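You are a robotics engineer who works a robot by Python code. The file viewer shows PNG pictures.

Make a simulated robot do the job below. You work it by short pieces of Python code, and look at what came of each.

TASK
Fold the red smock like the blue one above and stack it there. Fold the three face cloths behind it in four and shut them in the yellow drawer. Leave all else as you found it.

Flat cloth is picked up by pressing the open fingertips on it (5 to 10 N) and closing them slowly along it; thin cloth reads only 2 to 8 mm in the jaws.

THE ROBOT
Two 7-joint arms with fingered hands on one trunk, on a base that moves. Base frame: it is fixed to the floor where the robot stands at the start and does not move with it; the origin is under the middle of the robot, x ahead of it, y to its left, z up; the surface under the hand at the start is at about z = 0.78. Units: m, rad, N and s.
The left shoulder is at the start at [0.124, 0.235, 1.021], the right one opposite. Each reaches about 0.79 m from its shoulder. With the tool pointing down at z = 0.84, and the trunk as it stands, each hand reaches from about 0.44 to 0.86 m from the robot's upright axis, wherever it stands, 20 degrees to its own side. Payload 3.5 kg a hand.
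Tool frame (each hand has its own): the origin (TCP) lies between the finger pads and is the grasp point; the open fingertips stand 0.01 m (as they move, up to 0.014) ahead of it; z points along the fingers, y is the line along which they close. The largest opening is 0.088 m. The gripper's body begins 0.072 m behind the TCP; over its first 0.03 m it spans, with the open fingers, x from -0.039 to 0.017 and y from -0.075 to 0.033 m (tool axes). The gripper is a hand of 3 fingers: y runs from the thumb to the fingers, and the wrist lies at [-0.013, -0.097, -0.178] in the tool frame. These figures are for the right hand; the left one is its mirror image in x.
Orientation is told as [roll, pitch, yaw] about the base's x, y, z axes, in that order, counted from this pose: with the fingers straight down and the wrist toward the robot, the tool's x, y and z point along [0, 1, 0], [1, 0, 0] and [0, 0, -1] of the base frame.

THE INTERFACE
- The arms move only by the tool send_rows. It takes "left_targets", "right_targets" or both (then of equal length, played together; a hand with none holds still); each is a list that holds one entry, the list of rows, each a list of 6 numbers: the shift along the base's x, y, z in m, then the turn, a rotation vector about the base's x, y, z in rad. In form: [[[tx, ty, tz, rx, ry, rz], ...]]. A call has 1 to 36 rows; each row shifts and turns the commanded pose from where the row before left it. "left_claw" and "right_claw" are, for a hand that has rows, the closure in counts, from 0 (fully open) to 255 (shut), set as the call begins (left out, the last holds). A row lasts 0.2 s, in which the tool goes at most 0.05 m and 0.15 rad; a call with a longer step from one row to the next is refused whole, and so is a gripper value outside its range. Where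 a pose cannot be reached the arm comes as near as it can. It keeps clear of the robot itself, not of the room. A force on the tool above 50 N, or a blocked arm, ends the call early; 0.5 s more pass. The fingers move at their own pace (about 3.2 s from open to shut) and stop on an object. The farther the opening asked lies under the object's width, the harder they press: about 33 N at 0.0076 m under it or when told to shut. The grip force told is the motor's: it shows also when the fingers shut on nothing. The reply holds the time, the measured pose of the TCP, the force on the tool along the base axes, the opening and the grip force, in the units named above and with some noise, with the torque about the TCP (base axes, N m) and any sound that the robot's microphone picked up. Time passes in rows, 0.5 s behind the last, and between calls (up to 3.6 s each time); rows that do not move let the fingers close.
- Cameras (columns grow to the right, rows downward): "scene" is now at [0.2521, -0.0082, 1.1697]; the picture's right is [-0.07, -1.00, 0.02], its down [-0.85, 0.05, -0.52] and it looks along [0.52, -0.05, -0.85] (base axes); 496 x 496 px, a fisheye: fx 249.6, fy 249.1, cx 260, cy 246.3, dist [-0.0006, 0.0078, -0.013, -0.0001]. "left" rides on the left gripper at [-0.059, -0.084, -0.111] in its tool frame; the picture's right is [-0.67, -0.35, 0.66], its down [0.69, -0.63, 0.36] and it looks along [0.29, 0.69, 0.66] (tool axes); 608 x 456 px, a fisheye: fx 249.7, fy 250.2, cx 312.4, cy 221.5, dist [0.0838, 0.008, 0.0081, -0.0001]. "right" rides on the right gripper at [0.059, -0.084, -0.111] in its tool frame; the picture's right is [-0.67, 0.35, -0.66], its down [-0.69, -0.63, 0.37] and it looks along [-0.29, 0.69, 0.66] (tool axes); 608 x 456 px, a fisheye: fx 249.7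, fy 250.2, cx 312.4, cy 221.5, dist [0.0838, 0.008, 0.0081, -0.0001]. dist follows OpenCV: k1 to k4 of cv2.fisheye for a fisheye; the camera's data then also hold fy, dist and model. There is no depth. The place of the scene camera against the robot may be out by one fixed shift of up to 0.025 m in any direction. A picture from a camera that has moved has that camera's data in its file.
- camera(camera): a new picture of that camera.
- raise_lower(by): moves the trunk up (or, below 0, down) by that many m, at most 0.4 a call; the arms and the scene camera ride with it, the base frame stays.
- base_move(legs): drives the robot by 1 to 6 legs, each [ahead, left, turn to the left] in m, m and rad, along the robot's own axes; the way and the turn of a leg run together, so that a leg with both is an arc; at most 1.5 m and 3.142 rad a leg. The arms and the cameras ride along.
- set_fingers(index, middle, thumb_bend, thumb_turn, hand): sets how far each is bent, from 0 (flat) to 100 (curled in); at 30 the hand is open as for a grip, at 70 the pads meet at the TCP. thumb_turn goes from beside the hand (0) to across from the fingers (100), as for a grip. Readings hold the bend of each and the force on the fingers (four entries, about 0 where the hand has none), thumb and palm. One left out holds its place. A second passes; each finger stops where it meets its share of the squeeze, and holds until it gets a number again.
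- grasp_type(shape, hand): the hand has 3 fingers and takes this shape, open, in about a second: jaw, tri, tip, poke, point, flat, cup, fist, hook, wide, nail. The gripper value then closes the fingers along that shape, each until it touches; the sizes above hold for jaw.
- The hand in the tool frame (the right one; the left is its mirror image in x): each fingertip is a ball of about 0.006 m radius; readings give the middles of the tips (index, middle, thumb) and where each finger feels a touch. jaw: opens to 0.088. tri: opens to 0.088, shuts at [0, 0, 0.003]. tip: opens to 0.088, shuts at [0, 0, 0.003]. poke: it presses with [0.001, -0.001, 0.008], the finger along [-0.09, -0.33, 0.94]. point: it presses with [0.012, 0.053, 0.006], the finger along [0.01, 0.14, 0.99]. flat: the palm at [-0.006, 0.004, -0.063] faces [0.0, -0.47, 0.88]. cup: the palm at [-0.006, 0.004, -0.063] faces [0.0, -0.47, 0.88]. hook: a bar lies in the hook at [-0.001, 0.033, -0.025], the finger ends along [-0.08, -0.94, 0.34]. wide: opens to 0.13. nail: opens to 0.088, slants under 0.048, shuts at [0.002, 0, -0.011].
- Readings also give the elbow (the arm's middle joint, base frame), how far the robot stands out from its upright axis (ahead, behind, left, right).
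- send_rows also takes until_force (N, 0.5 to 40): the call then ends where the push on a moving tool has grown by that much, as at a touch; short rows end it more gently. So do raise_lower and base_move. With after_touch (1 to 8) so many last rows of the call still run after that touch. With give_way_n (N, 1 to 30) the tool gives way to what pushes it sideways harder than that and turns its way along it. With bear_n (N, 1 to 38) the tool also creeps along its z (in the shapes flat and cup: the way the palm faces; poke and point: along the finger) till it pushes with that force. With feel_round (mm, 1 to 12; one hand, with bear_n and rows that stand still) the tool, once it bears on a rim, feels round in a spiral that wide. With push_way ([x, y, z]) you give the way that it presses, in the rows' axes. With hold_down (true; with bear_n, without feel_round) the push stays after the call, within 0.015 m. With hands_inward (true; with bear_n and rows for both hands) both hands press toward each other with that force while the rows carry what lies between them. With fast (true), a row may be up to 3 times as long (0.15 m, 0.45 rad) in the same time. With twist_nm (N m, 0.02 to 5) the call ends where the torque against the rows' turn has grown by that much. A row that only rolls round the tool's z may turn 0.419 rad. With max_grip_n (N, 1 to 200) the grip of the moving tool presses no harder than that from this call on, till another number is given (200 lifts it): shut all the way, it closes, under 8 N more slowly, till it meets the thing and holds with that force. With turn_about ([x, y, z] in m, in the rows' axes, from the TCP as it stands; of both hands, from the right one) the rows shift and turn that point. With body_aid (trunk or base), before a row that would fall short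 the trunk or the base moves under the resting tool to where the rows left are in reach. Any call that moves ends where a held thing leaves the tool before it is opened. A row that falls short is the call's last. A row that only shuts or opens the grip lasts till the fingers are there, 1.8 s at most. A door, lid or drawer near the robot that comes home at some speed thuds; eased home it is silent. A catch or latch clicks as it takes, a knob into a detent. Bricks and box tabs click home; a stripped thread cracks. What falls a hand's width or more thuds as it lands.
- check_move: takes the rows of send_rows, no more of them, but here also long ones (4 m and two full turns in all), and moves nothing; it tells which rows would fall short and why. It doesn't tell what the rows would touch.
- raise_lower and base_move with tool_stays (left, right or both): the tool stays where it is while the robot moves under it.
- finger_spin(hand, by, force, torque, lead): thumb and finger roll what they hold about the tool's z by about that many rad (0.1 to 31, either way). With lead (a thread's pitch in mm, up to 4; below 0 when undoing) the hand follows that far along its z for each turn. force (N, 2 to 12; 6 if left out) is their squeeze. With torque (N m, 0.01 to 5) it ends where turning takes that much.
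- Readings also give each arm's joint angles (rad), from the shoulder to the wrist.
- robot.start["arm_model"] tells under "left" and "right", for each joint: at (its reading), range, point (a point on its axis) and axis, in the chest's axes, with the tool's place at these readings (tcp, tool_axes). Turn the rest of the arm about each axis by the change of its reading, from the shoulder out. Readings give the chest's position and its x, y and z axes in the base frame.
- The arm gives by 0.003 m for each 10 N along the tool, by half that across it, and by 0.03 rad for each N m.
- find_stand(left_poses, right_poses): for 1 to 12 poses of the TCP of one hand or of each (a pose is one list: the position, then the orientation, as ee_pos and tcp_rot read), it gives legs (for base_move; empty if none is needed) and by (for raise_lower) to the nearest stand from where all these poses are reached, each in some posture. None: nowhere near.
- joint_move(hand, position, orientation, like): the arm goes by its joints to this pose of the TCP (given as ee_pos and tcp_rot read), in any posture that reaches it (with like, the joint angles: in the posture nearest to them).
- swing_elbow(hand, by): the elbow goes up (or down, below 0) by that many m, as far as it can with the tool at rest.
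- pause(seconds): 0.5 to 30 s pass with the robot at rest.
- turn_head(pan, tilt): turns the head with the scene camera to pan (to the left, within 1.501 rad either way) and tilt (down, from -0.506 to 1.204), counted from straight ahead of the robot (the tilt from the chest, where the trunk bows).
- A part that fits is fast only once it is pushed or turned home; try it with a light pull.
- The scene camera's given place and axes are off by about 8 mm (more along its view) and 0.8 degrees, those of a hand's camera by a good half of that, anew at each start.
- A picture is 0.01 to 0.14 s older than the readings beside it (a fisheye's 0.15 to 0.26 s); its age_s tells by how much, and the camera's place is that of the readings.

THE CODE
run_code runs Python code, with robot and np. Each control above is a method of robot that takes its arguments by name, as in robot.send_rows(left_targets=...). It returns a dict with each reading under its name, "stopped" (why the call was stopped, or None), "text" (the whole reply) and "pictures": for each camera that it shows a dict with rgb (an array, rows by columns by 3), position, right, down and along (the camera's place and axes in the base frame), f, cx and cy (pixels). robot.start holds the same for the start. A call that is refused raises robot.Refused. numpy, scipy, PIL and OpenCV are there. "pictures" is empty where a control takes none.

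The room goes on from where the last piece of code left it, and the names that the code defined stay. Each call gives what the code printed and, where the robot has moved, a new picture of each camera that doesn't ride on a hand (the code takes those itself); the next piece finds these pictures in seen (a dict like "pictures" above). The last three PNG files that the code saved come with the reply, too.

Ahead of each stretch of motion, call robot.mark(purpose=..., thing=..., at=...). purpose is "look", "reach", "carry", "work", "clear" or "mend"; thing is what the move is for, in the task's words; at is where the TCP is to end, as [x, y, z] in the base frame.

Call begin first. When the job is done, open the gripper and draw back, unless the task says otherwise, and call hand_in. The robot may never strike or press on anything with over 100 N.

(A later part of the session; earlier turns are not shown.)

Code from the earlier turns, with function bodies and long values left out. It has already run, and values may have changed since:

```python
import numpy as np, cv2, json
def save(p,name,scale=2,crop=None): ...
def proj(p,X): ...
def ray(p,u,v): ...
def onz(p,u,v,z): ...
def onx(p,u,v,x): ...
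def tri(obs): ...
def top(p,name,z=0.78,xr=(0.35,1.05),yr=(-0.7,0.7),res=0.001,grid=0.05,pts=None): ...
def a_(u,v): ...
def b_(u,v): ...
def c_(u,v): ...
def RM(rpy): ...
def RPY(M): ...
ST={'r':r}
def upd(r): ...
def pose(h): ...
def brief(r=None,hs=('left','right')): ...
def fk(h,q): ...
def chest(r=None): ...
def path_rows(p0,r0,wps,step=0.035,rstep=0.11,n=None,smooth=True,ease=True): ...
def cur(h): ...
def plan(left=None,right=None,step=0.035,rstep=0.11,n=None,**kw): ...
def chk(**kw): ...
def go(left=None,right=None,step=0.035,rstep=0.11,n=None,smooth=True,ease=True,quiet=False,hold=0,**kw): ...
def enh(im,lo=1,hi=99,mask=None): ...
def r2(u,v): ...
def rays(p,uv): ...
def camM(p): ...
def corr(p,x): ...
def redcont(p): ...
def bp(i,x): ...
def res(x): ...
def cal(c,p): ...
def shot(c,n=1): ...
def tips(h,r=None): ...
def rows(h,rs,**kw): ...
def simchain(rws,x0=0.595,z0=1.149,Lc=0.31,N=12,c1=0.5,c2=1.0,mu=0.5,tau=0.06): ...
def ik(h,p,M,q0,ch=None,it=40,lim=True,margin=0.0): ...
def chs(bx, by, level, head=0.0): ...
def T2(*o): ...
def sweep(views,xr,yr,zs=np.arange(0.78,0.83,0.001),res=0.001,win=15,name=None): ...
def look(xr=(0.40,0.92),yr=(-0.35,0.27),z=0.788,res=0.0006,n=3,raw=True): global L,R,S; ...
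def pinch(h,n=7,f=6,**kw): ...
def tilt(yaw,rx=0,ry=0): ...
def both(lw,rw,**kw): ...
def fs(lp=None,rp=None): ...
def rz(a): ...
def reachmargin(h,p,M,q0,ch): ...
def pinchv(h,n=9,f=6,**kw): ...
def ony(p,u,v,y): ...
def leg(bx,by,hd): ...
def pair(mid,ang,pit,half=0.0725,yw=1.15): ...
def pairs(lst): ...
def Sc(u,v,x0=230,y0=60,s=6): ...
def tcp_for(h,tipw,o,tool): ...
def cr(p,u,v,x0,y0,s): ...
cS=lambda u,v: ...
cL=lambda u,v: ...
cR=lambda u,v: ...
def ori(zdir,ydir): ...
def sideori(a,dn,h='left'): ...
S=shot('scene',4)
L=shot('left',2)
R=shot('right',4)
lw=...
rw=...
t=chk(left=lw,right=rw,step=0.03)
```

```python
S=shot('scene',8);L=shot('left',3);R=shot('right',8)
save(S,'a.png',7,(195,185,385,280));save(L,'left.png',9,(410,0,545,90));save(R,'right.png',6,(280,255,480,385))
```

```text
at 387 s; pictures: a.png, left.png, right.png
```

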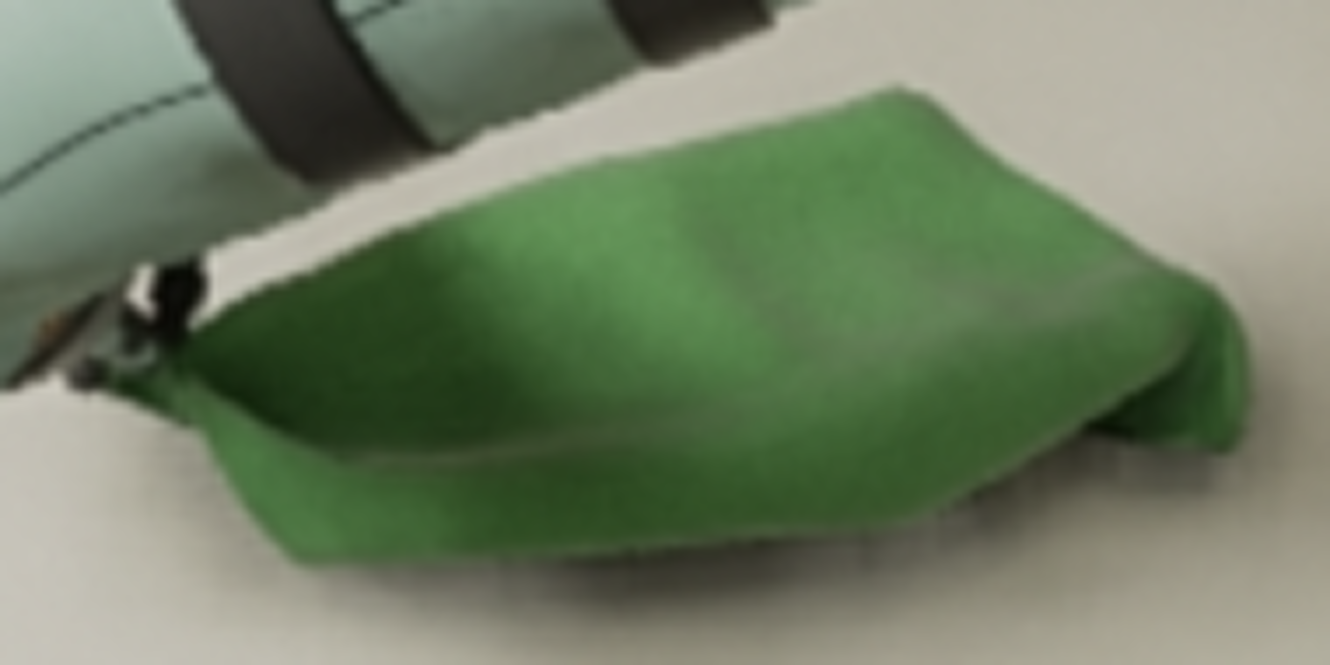

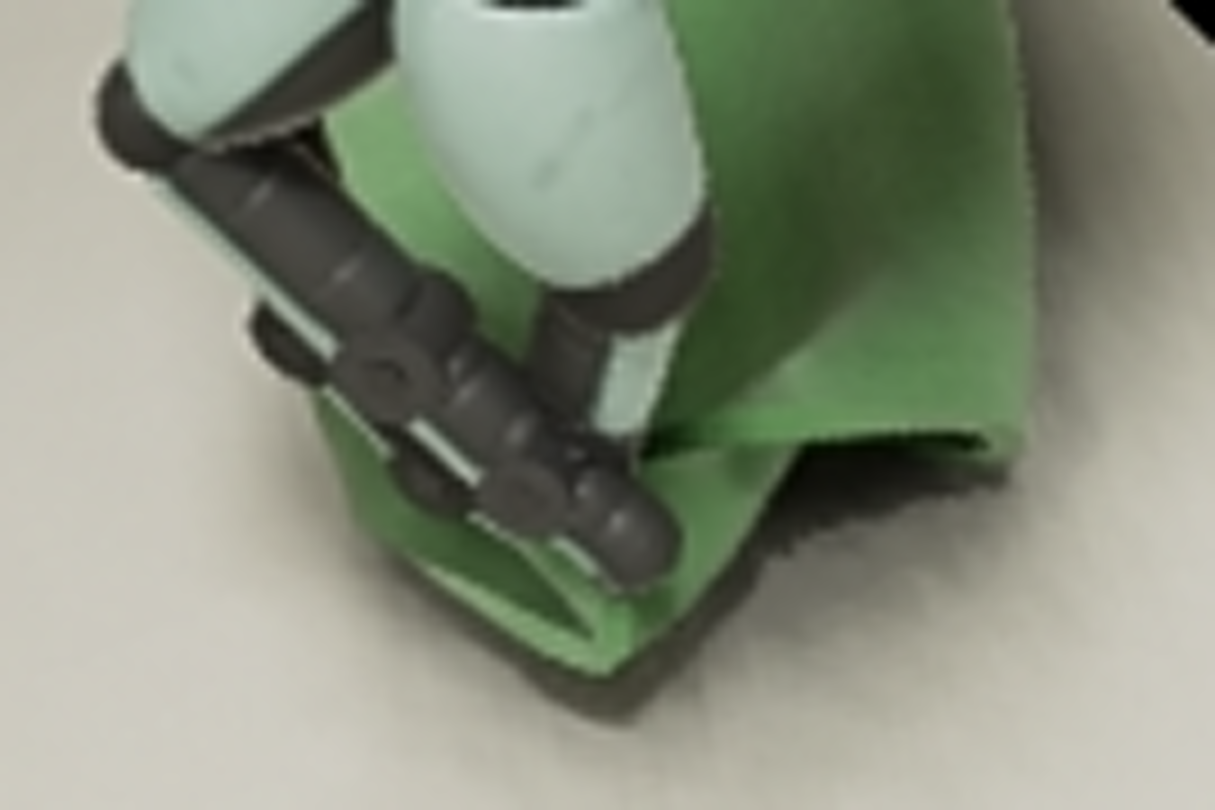

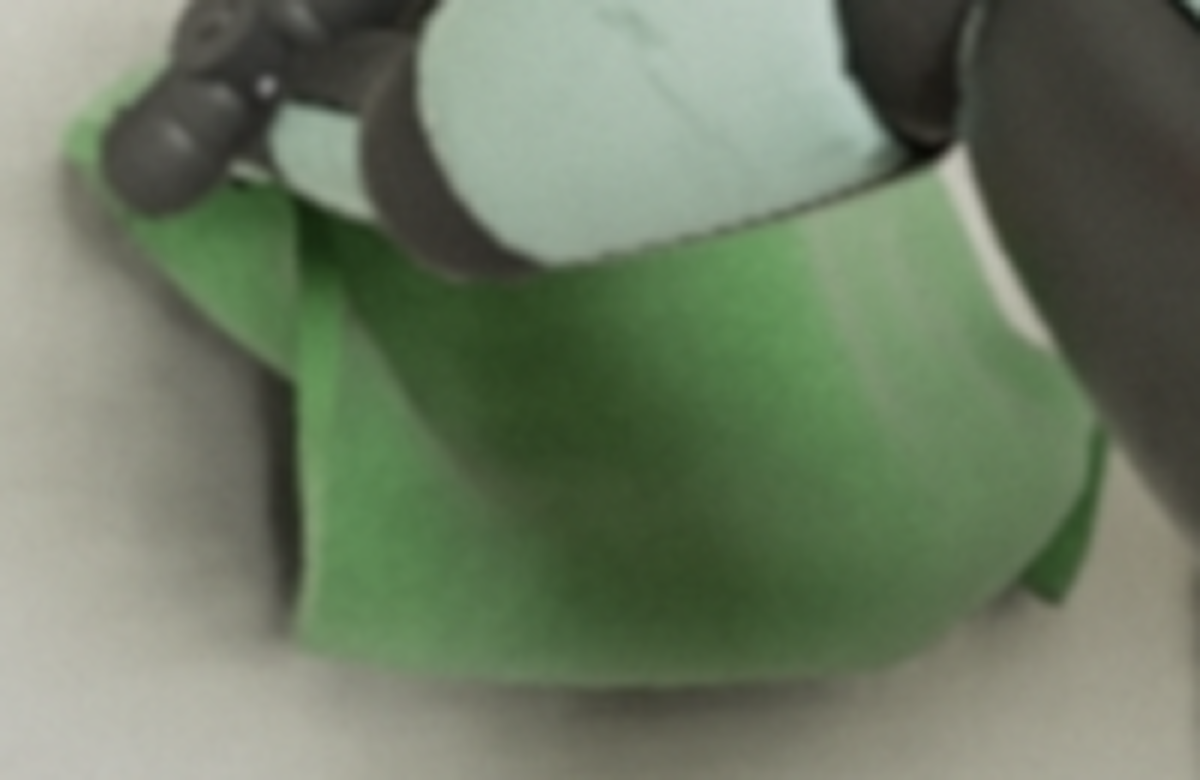

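```python
rw=[((0.70,-0.04,0.90),(0,0,-0.1)),((0.70,-0.11,1.03),(0,0,0.35)),((0.70,-0.15,1.175),(0,0,0.9))]
t=chk(right=rw+[((0.68,-0.15,1.175),(0,0,1.7)),((0.66,-0.15,1.175),(0,0,2.4))])
t=chk(right=rw)
if 'every row is in reach' in t:
    robot.mark(purpose='mend',thing='green face cloth',at=[0.70,-0.15,1.175])
    go(right=rw,step=0.03)
```

```text
right hand would fall short: row 20, 21, 22, 23, 24, 25, 26, 27 (row 20: joint 5 at its end (1 is at the shoulder); short by 0.002 m and 0.052 rad; another posture of the arm reaches the last pose; with body_aid the robot looks for a place from which the rows are in reach)
right fingertips at the last pose, as now bent (base frame): [[0.667, -0.161, 1.178], [0.661, -0.139, 1.17], [0.662, -0.146, 1.175]]
every row is in reach
right fingertips at the last pose, as now bent (base frame): [[0.689, -0.159, 1.178], [0.711, -0.151, 1.17], [0.704, -0.153, 1.175]]
t 390.8 stopped None base [0.1991, -0.0734, -0.004] trunk [-0.127, 0.328]
  right [0.7001, -0.1504, 1.1759] [0.002, 0.004, 0.908] F [2.7, 1.6, -0.5] w 0.0 g 32.7 ff [0.0, 0.0, 0.0, 0.0, 0.0, 0.1] elb [0.537, -0.449, 1.199] q [2.213, 1.103, -1.002, 1.592, 2.487, -1.789, 0.812]
  > right joints allow a turn about the tool's z of: [1.745, -0.698]
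at 391 s; pictures: scene
```

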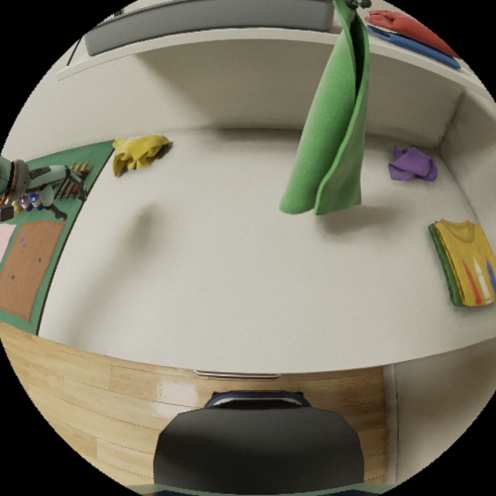

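```python
S=shot('scene',1);L=shot('left',1);R=shot('right',1)
save(S,'a.png',2);save(L,'left.png',2);save(R,'right.png',2)
```

```text
at 392 s; pictures: a.png, left.png, right.png
```

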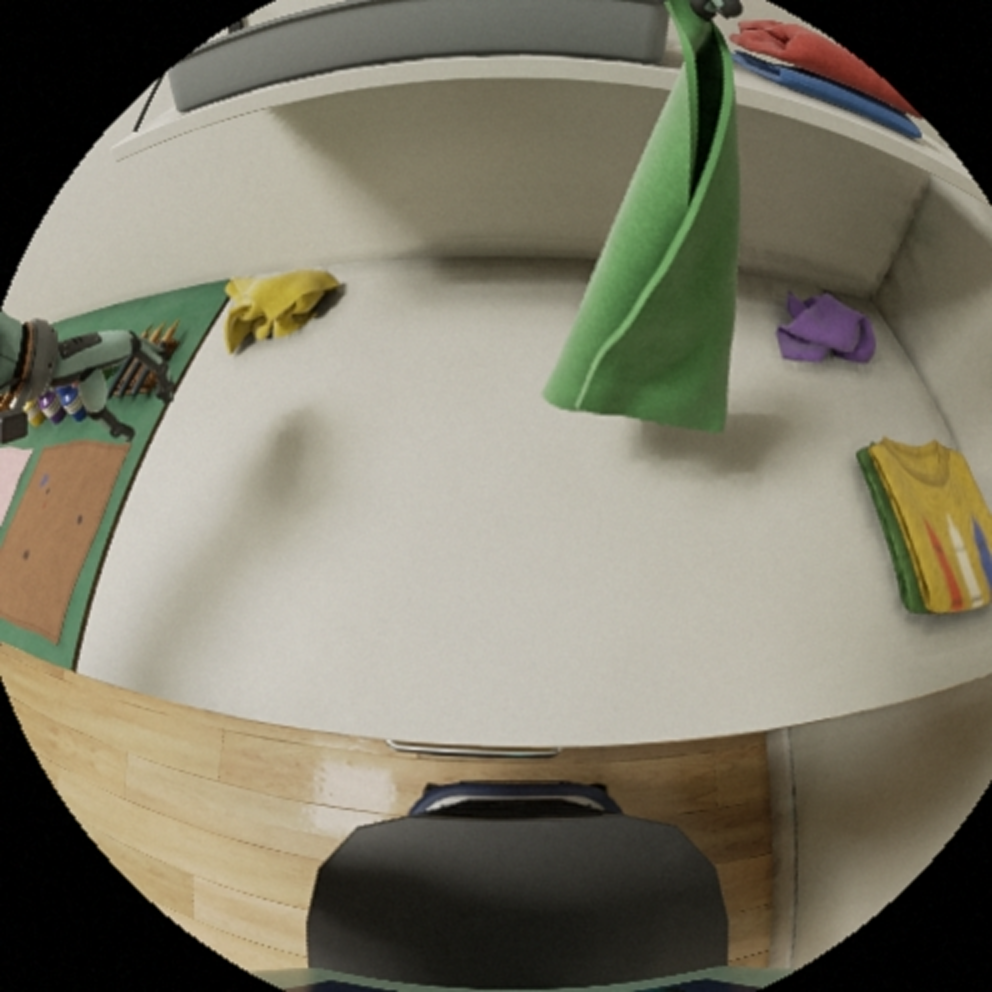

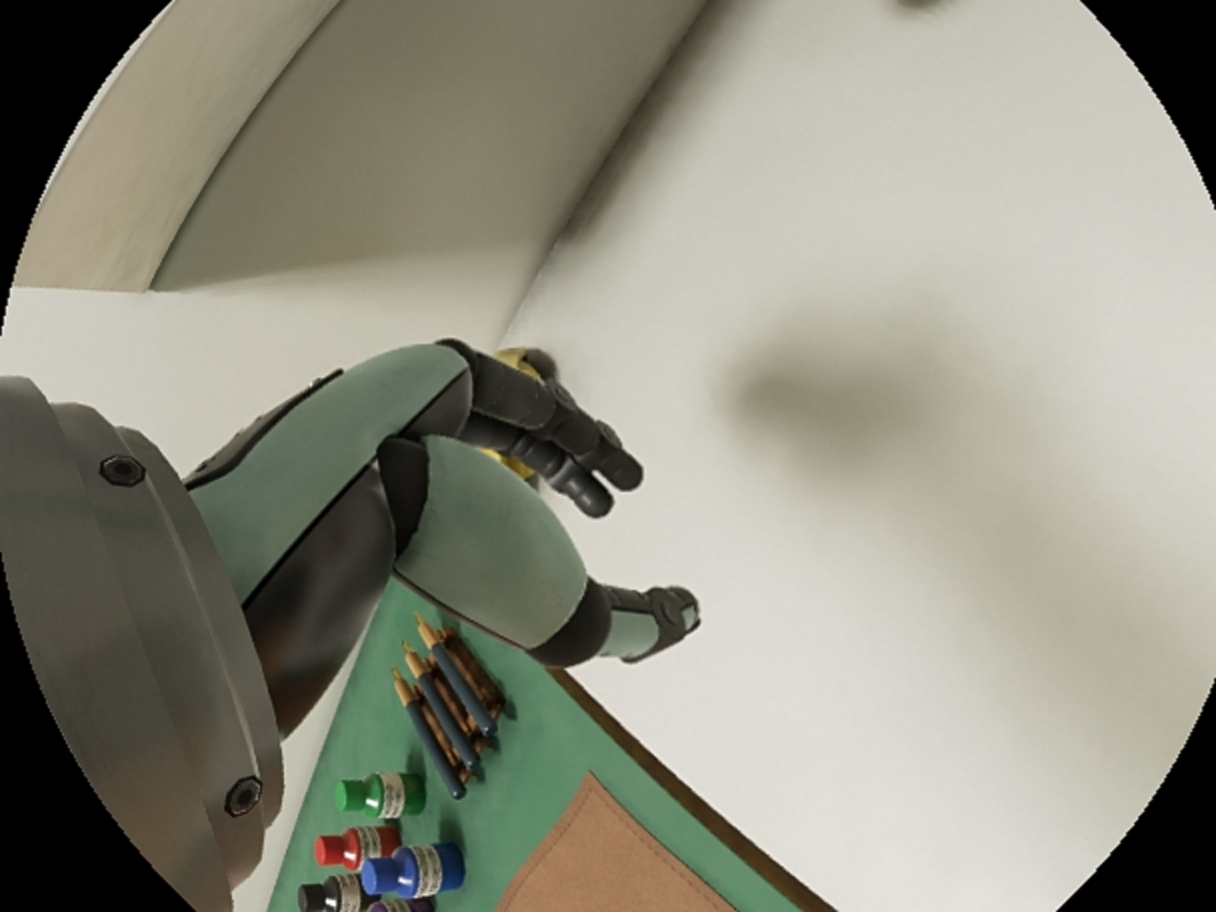

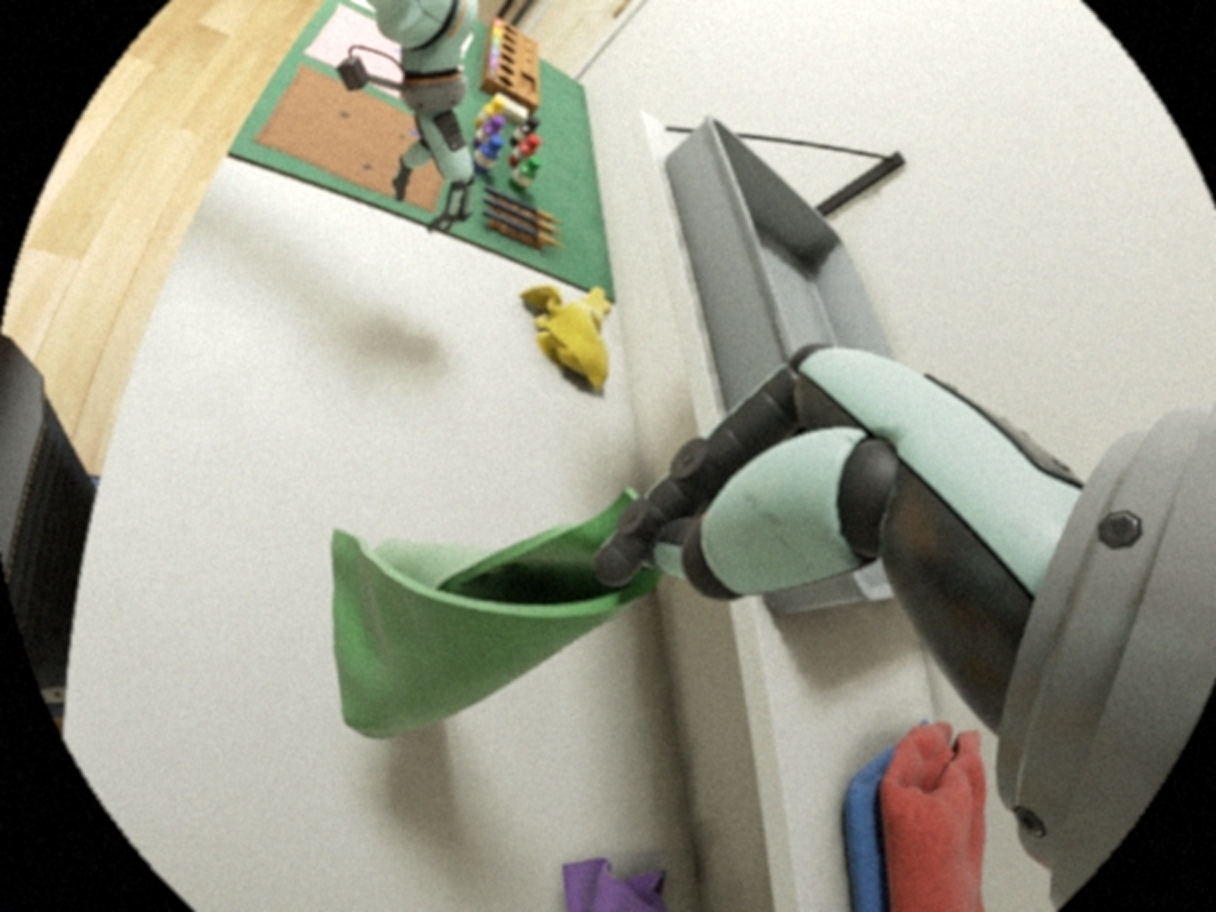

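```python
print('C2',T2((S,578,408,2),(R,335,532,2)))
zd,o=sideori(0.1,0.35)
lw=[((0.70,0.14,0.92),ori((0.1,-0.6,-0.8),(1,-0.1,0))),((0.68,0.02,0.935),o)]
rw=[((0.72,-0.155,1.16),None),((0.735,-0.16,1.142),None)]
t=chk(left=lw,right=rw)
if 'every row is in reach' in t:
    robot.mark(purpose='reach',thing='green face cloth, second corner',at=[0.68,0.02,0.935])
    go(left=lw,right=rw,left_claw=150)
```

```text
C2 (array([ 0.6567, -0.1099,  0.9523]), array([0.0068, 0.0068]))
every row is in reach
left fingertips at the last pose, as now bent (base frame): [[0.704, 0.018, 0.939], [0.704, 0.023, 0.925], [0.655, 0.016, 0.934]]
right fingertips at the last pose, as now bent (base frame): [[0.723, -0.169, 1.145], [0.746, -0.16, 1.136], [0.74, -0.162, 1.141]]
t 399.5 stopped None base [0.1991, -0.0734, -0.004] trunk [-0.127, 0.328]
  left [0.68, 0.0206, 0.935] [-1.215, 0.005, 0.103] F [2.7, 1.7, 0.0] w 0.0372 g 0.0 ff [0.1, 0.0, 0.0, 0.0, 0.0, 0.1] elb [0.431, 0.434, 0.957] q [0.74, 1.286, -0.522, 2.431, 0.757, -0.665, 2.318]
  right [0.7348, -0.1605, 1.1418] [0.002, 0.003, 0.906] F [1.8, 0.5, -1.0] w 0.0 g 33.2 ff [0.1, 0.0, 0.0, 0.1, 0.0, 0.0] elb [0.548, -0.453, 1.176] q [2.101, 1.093, -0.991, 1.569, 2.396, -1.726, 0.71]
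  > left joints allow a turn about the tool's z of: [6.283, -2.094]
  > right joints allow a turn about the tool's z of: [1.92, -0.698]
at 400 s; pictures: scene
```

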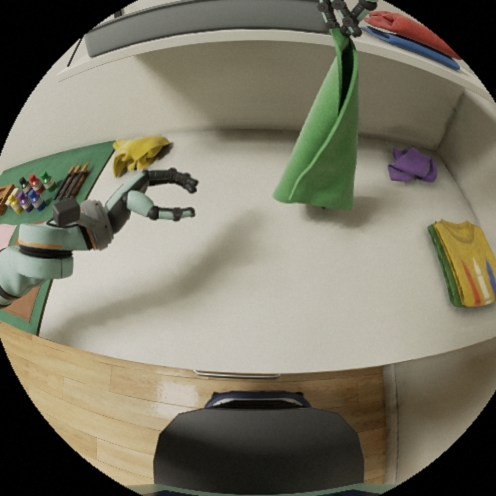

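```python
S=shot('scene',1);L=shot('left',1);R=shot('right',1)
save(S,'a.png',2);save(L,'left.png',2);save(R,'right.png',2)
```

```text
at 400 s; pictures: a.png, left.png, right.png
```

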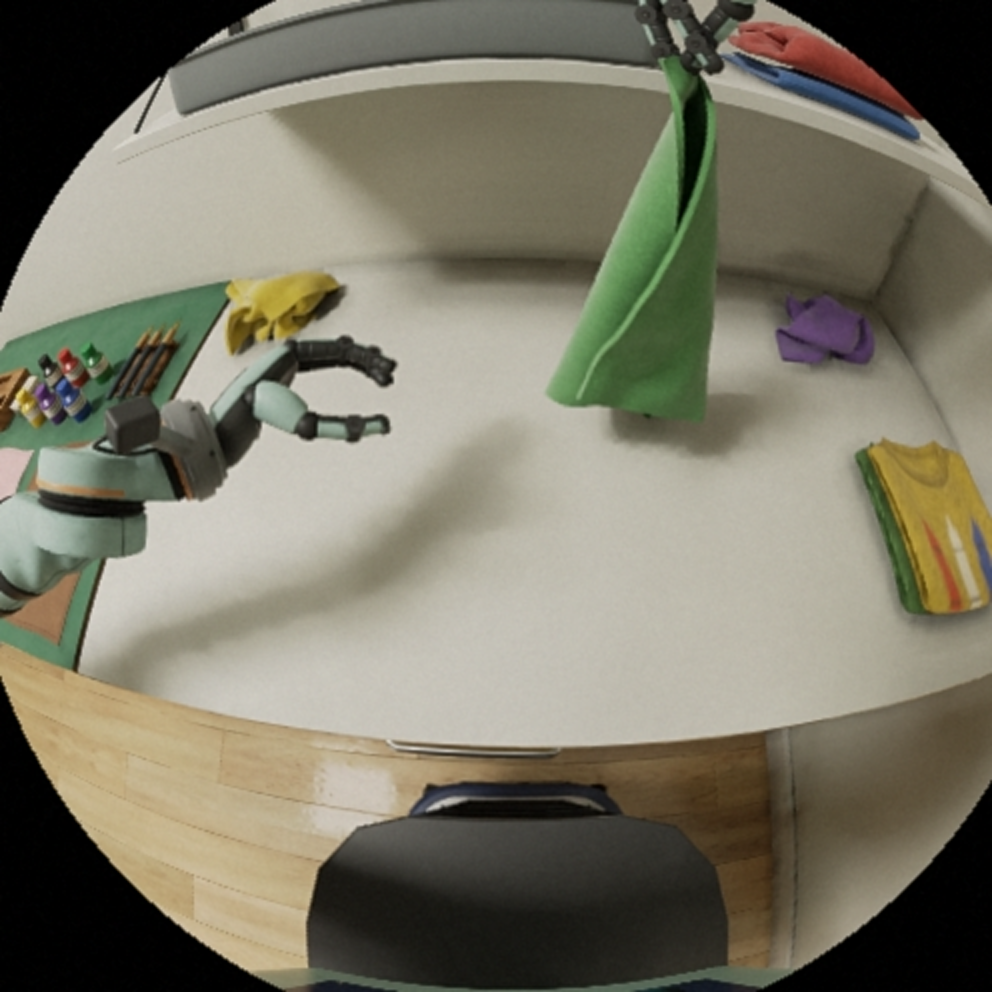

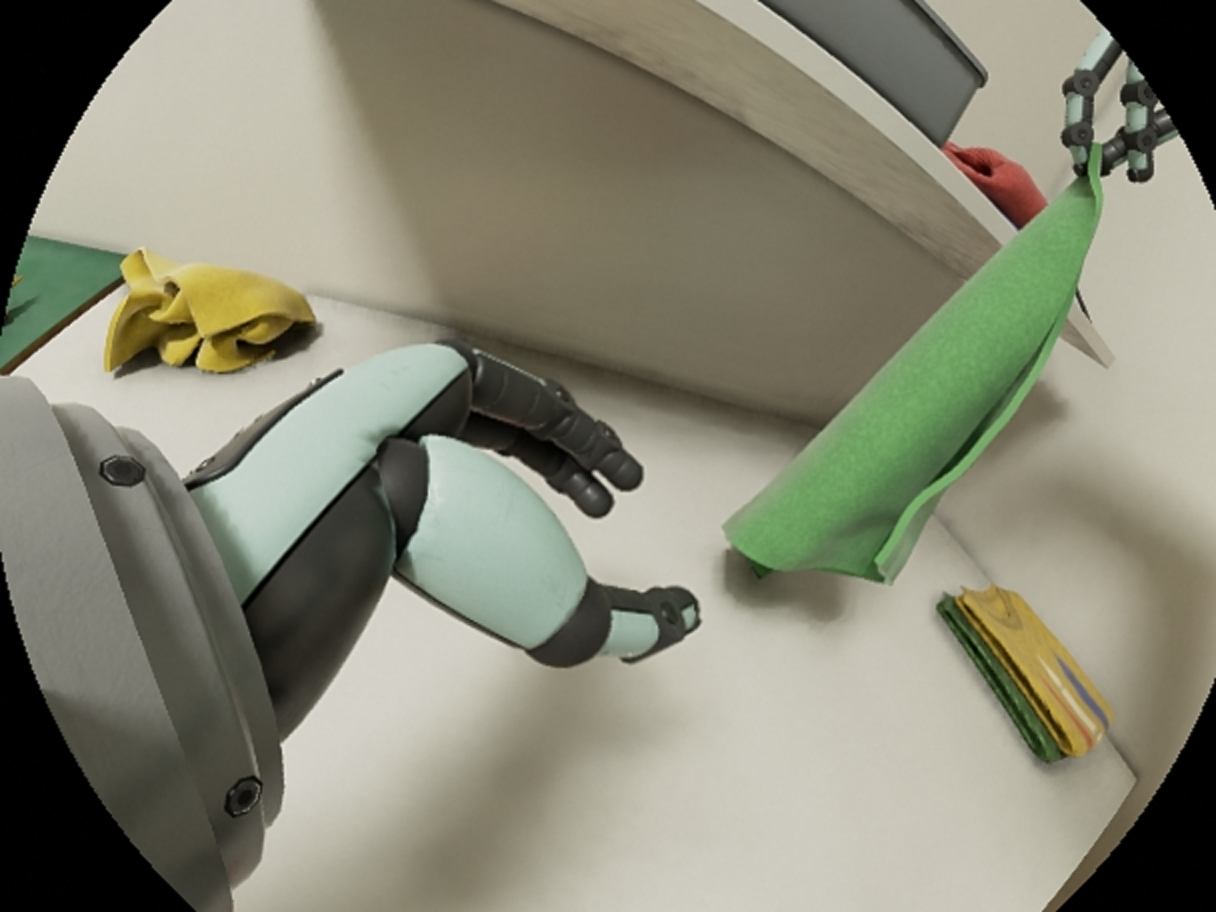

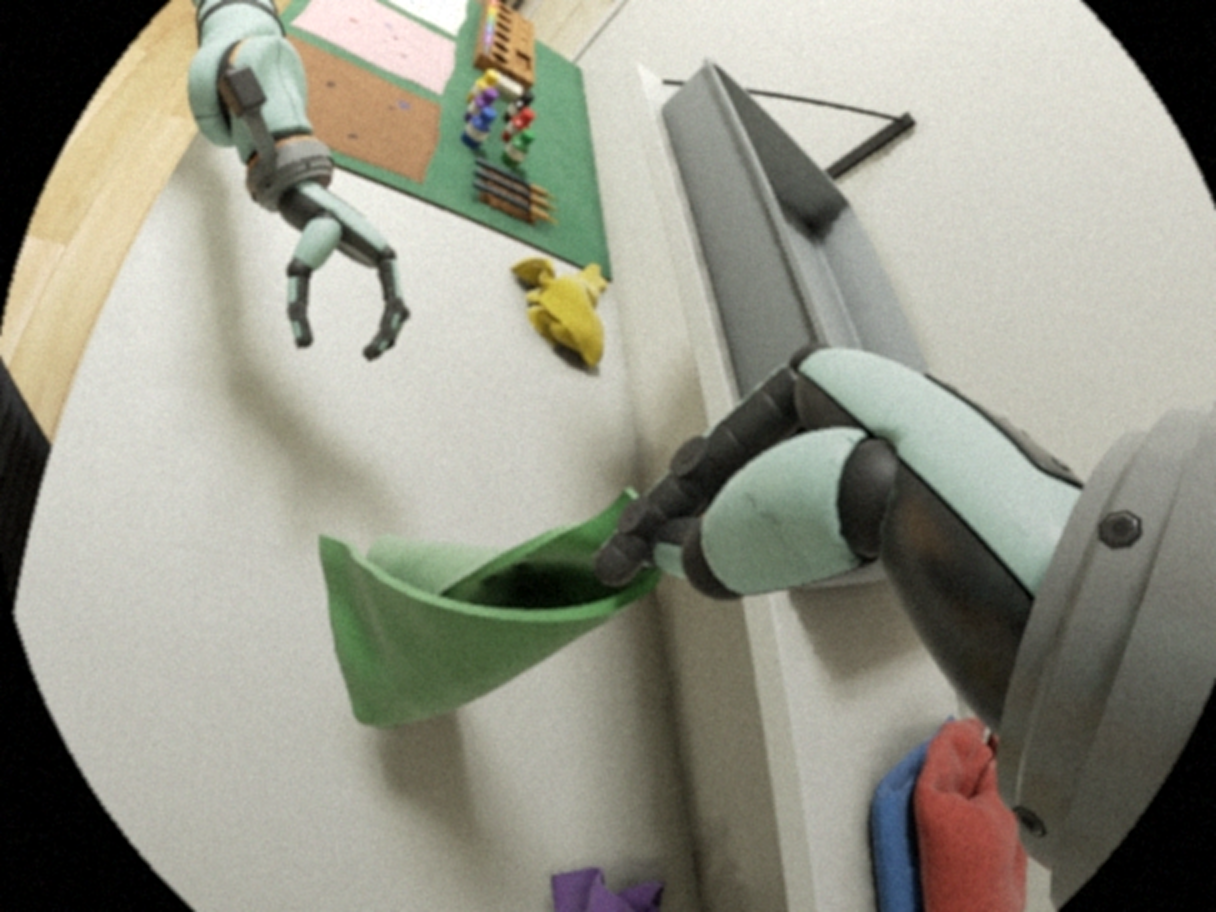

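```python
S=shot('scene',1);L=shot('left',1);R=shot('right',1)
save(S,'a.png',8,(265,140,365,220));save(L,'left.png',8,(355,220,485,300));save(R,'right.png',8,(150,255,280,370))
print('C2',T2((S,578,402,2),(L,879,562,2),(R,321,536,2)))
print('roll',T2((S,547,394,2),(L,723,530,2),(R,372,545,2)))
print('flap far end',T2((S,704,420,2),(L,890,582,2),(R,362,722,2)))
print('edge',T2((S,600,352,2),(L,912,507,2),(R,358,556,2)))
```

```text
C2 (array([ 0.6839, -0.1202,  0.928 ]), array([0.0025, 0.0018, 0.0011]))
roll (array([ 0.7454, -0.1031,  0.8676]), array([0.0018, 0.0149, 0.0139]))
flap far end (array([ 0.7192, -0.2393,  0.8697]), array([0.0022, 0.0005, 0.0023]))
edge (array([ 0.7013, -0.1357,  0.9553]), array([0.0012, 0.0021, 0.0012]))
at 400 s; pictures: a.png, left.png, right.png
```

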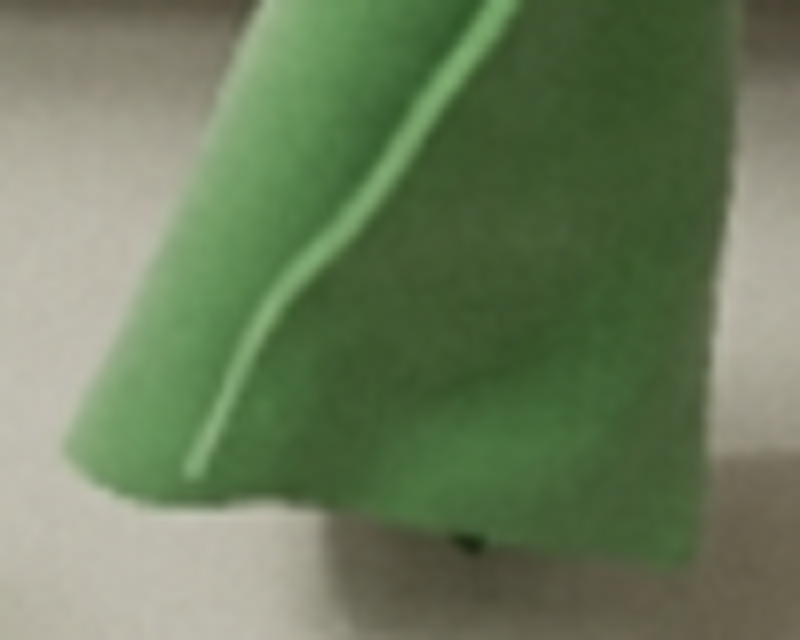

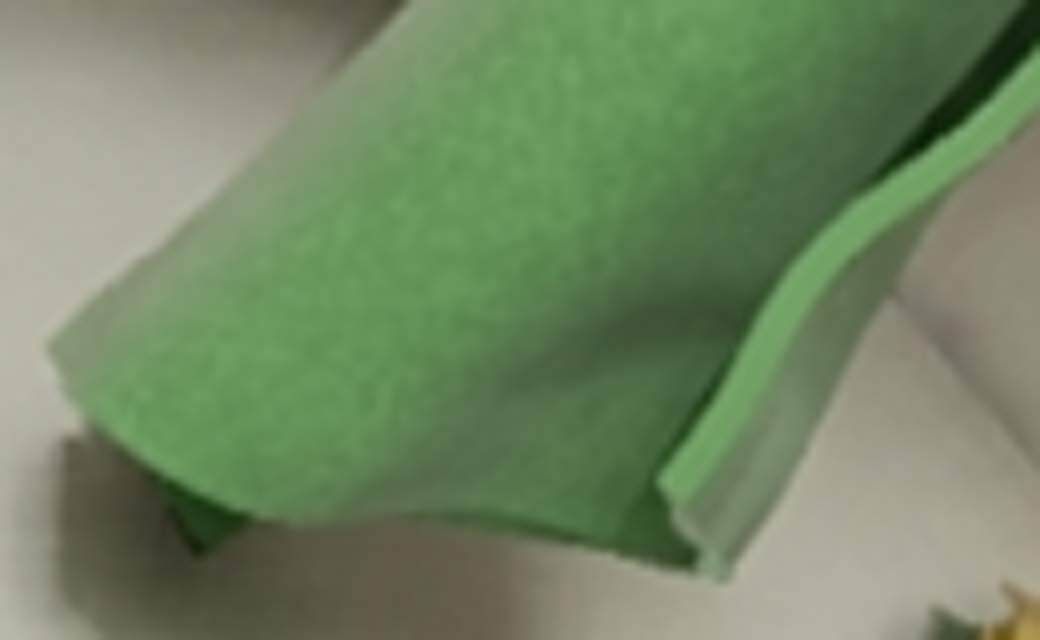

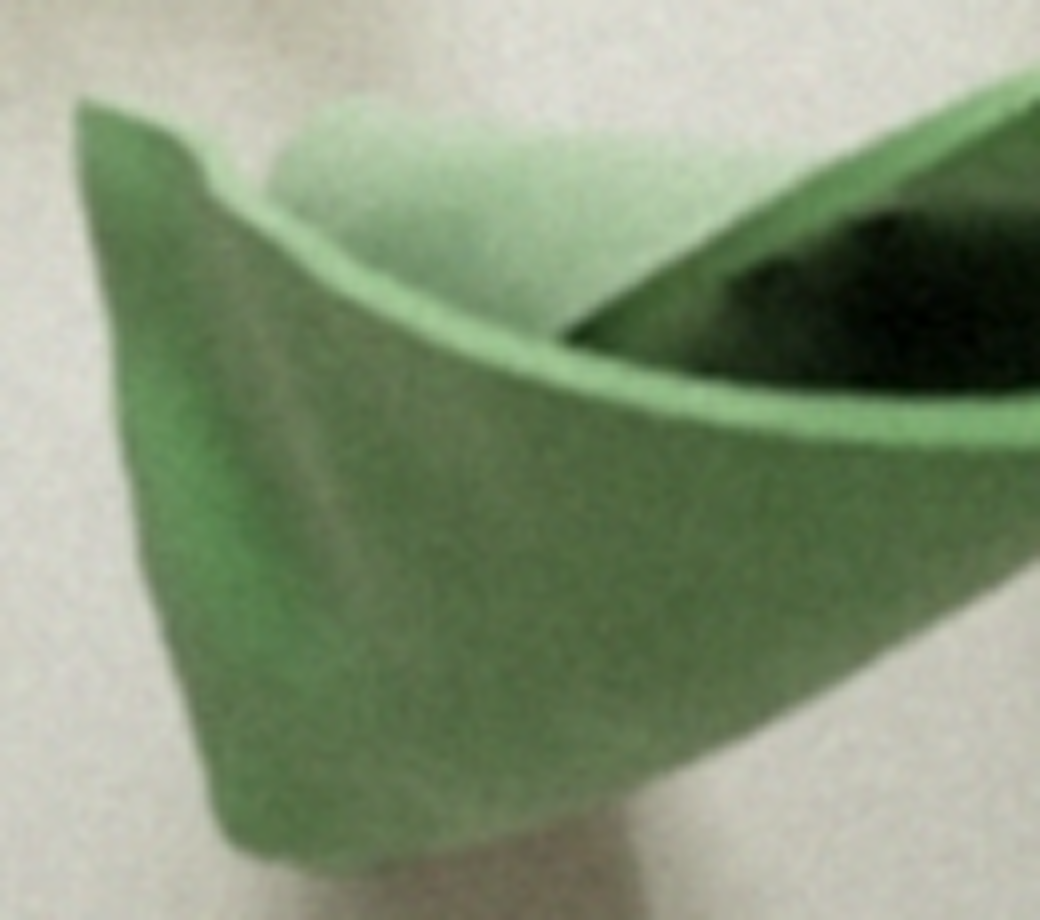

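```python
zd,o=sideori(0.27,0.25)
P2=np.array([0.692,-0.137,0.932])
lw=[(tuple(P2-0.06*zd),o),(tuple(P2),None)]
t=chk(left=lw,step=0.02)
if 'every row is in reach' in t:
    robot.mark(purpose='reach',thing='green face cloth, second corner',at=list(P2))
    go(left=lw,step=0.02,left_claw=165)
    S=shot('scene',1);L=shot('left',1);R=shot('right',1)
    save(S,'a.png',6,(235,120,375,230));save(L,'left.png',2);save(R,'right.png',6,(120,215,300,370))
```

```text
every row is in reach
left fingertips at the last pose, as now bent (base frame): [[0.716, -0.135, 0.936], [0.715, -0.131, 0.923], [0.668, -0.146, 0.931]]
t 401.7 stopped stopped in row 8 (left hand): the arm was blocked (forearm on something outside); the commanded pose is now the measured one base [0.1991, -0.0734, -0.004] trunk [-0.127, 0.327]
  left [0.679, -0.0791, 0.9453] [-1.314, -0.01, 0.258] F [1.1, -0.1, -1.0] w 0.0302 g 0.0 ff [0.0, 0.0, 0.1, 0.1, 0.0, 0.1] elb [0.493, 0.317, 0.844] q [0.855, 0.712, -0.665, 2.447, 0.503, -1.292, 2.581]
  > left joints allow a turn about the tool's z of: [5.585, -0.524]
  > the left forearm leant on something, up to 34 N
  > stops so far: 1
  > stopped in row 8 (left hand): the arm was blocked (forearm on something outside); the commanded pose is now the measured one
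at 402 s; pictures: scene, a.png, left.png, right.png
```

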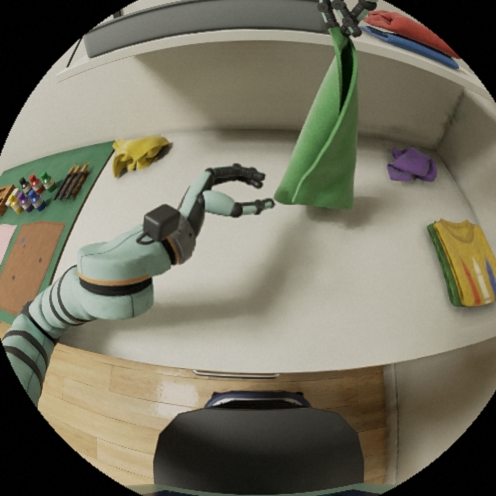

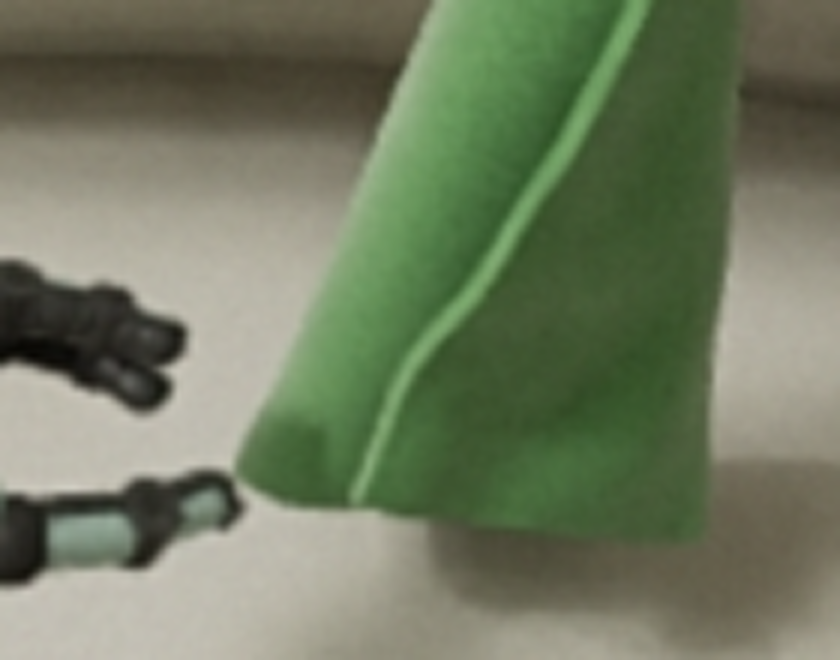

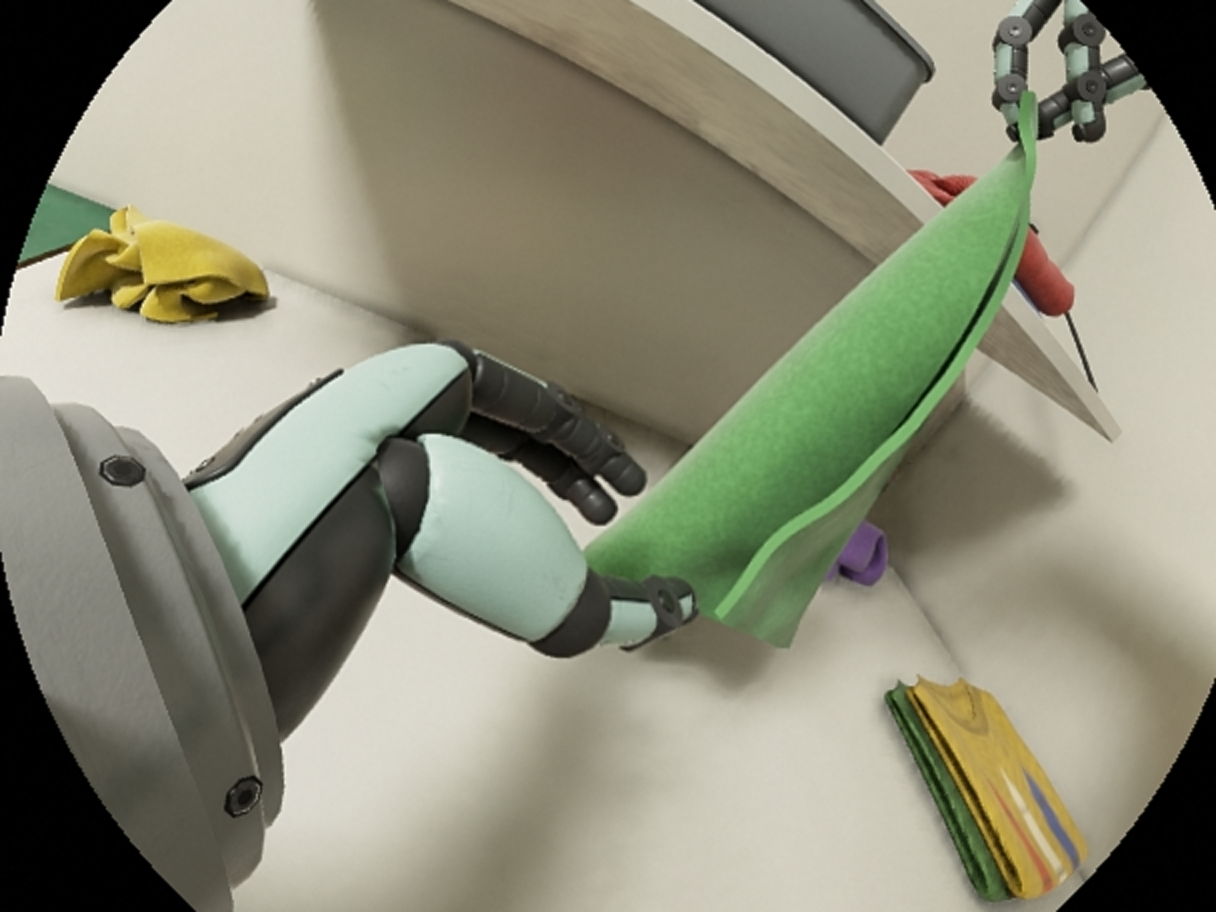

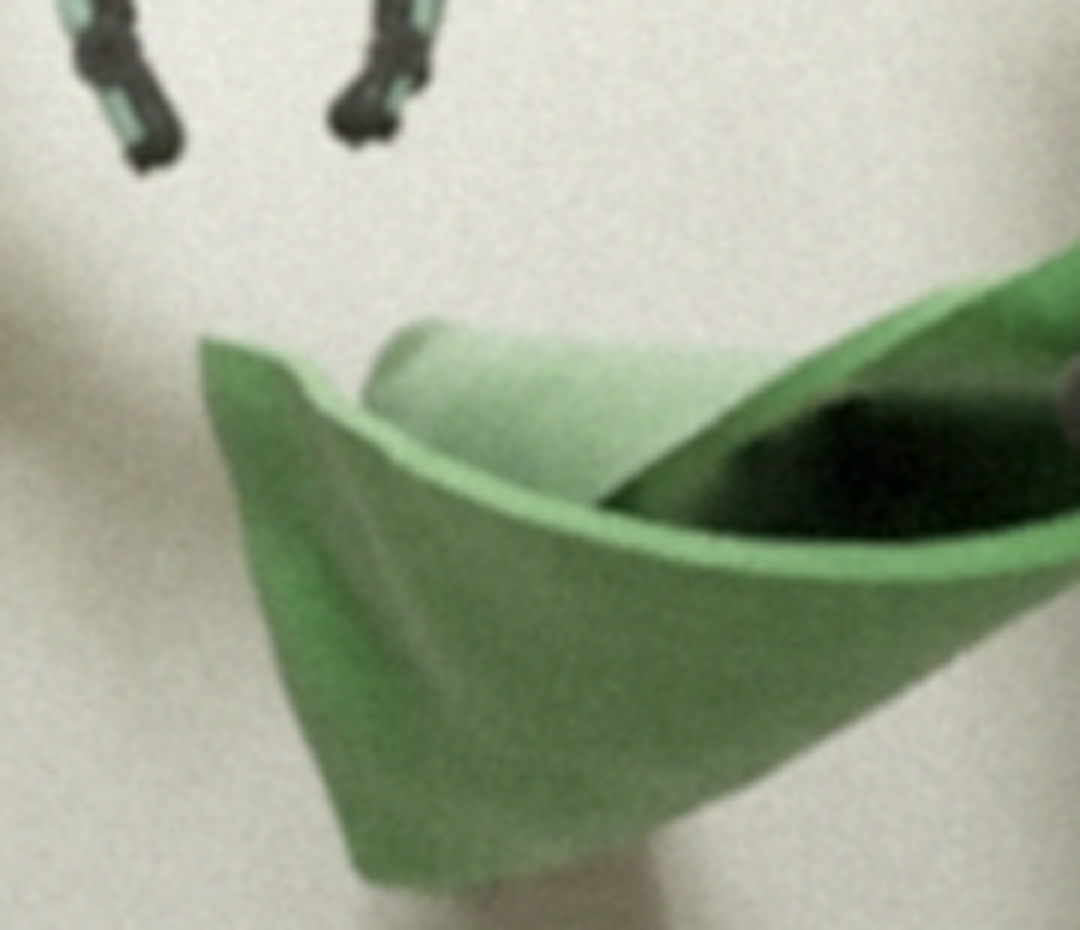

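```python
robot.mark(purpose='mend',thing='left elbow off the table',at=[0.679,-0.079,0.945])
r=upd(robot.swing_elbow(hand='left',by=0.15));brief(r)
zd,o=sideori(0.2,0.3)
chk(left=[(tuple(P2),o)],step=0.015)
S=shot('scene',1);L=shot('left',1);R=shot('right',1)
save(S,'a.png',6,(235,120,375,230));save(L,'left.png',2);save(R,'right.png',6,(120,215,300,370))
```

```text
t 403.1 stopped None base [0.1991, -0.0734, -0.004] trunk [-0.127, 0.327]
  left [0.6797, -0.0778, 0.9452] [-1.316, -0.009, 0.26] F [-0.5, 0.1, -0.4] w 0.0302 g 0.1 ff [0.0, 0.1, 0.1, 0.0, 0.1, 0.0] elb [0.53, 0.35, 0.93] q [1.127, 0.949, -0.963, 2.463, 0.389, -1.258, 2.976]
  right [0.735, -0.1611, 1.1418] [0.002, 0.003, 0.906] F [1.1, 0.2, -1.7] w 0.0 g 33.1 ff [0.0, 0.0, 0.0, 0.0, 0.0, 0.0] elb [0.548, -0.453, 1.176] q [2.103, 1.093, -0.991, 1.569, 2.396, -1.728, 0.712]
  > left hand out of reach, approached as far as the arm can: row 1
  > the left forearm leant on something, up to 17 N
  > stops so far: 1
every row is in reach
left fingertips at the last pose, as now bent (base frame): [[0.714, -0.136, 0.936], [0.712, -0.132, 0.923], [0.671, -0.143, 0.932]]
at 404 s; pictures: scene, a.png, left.png, right.png
```

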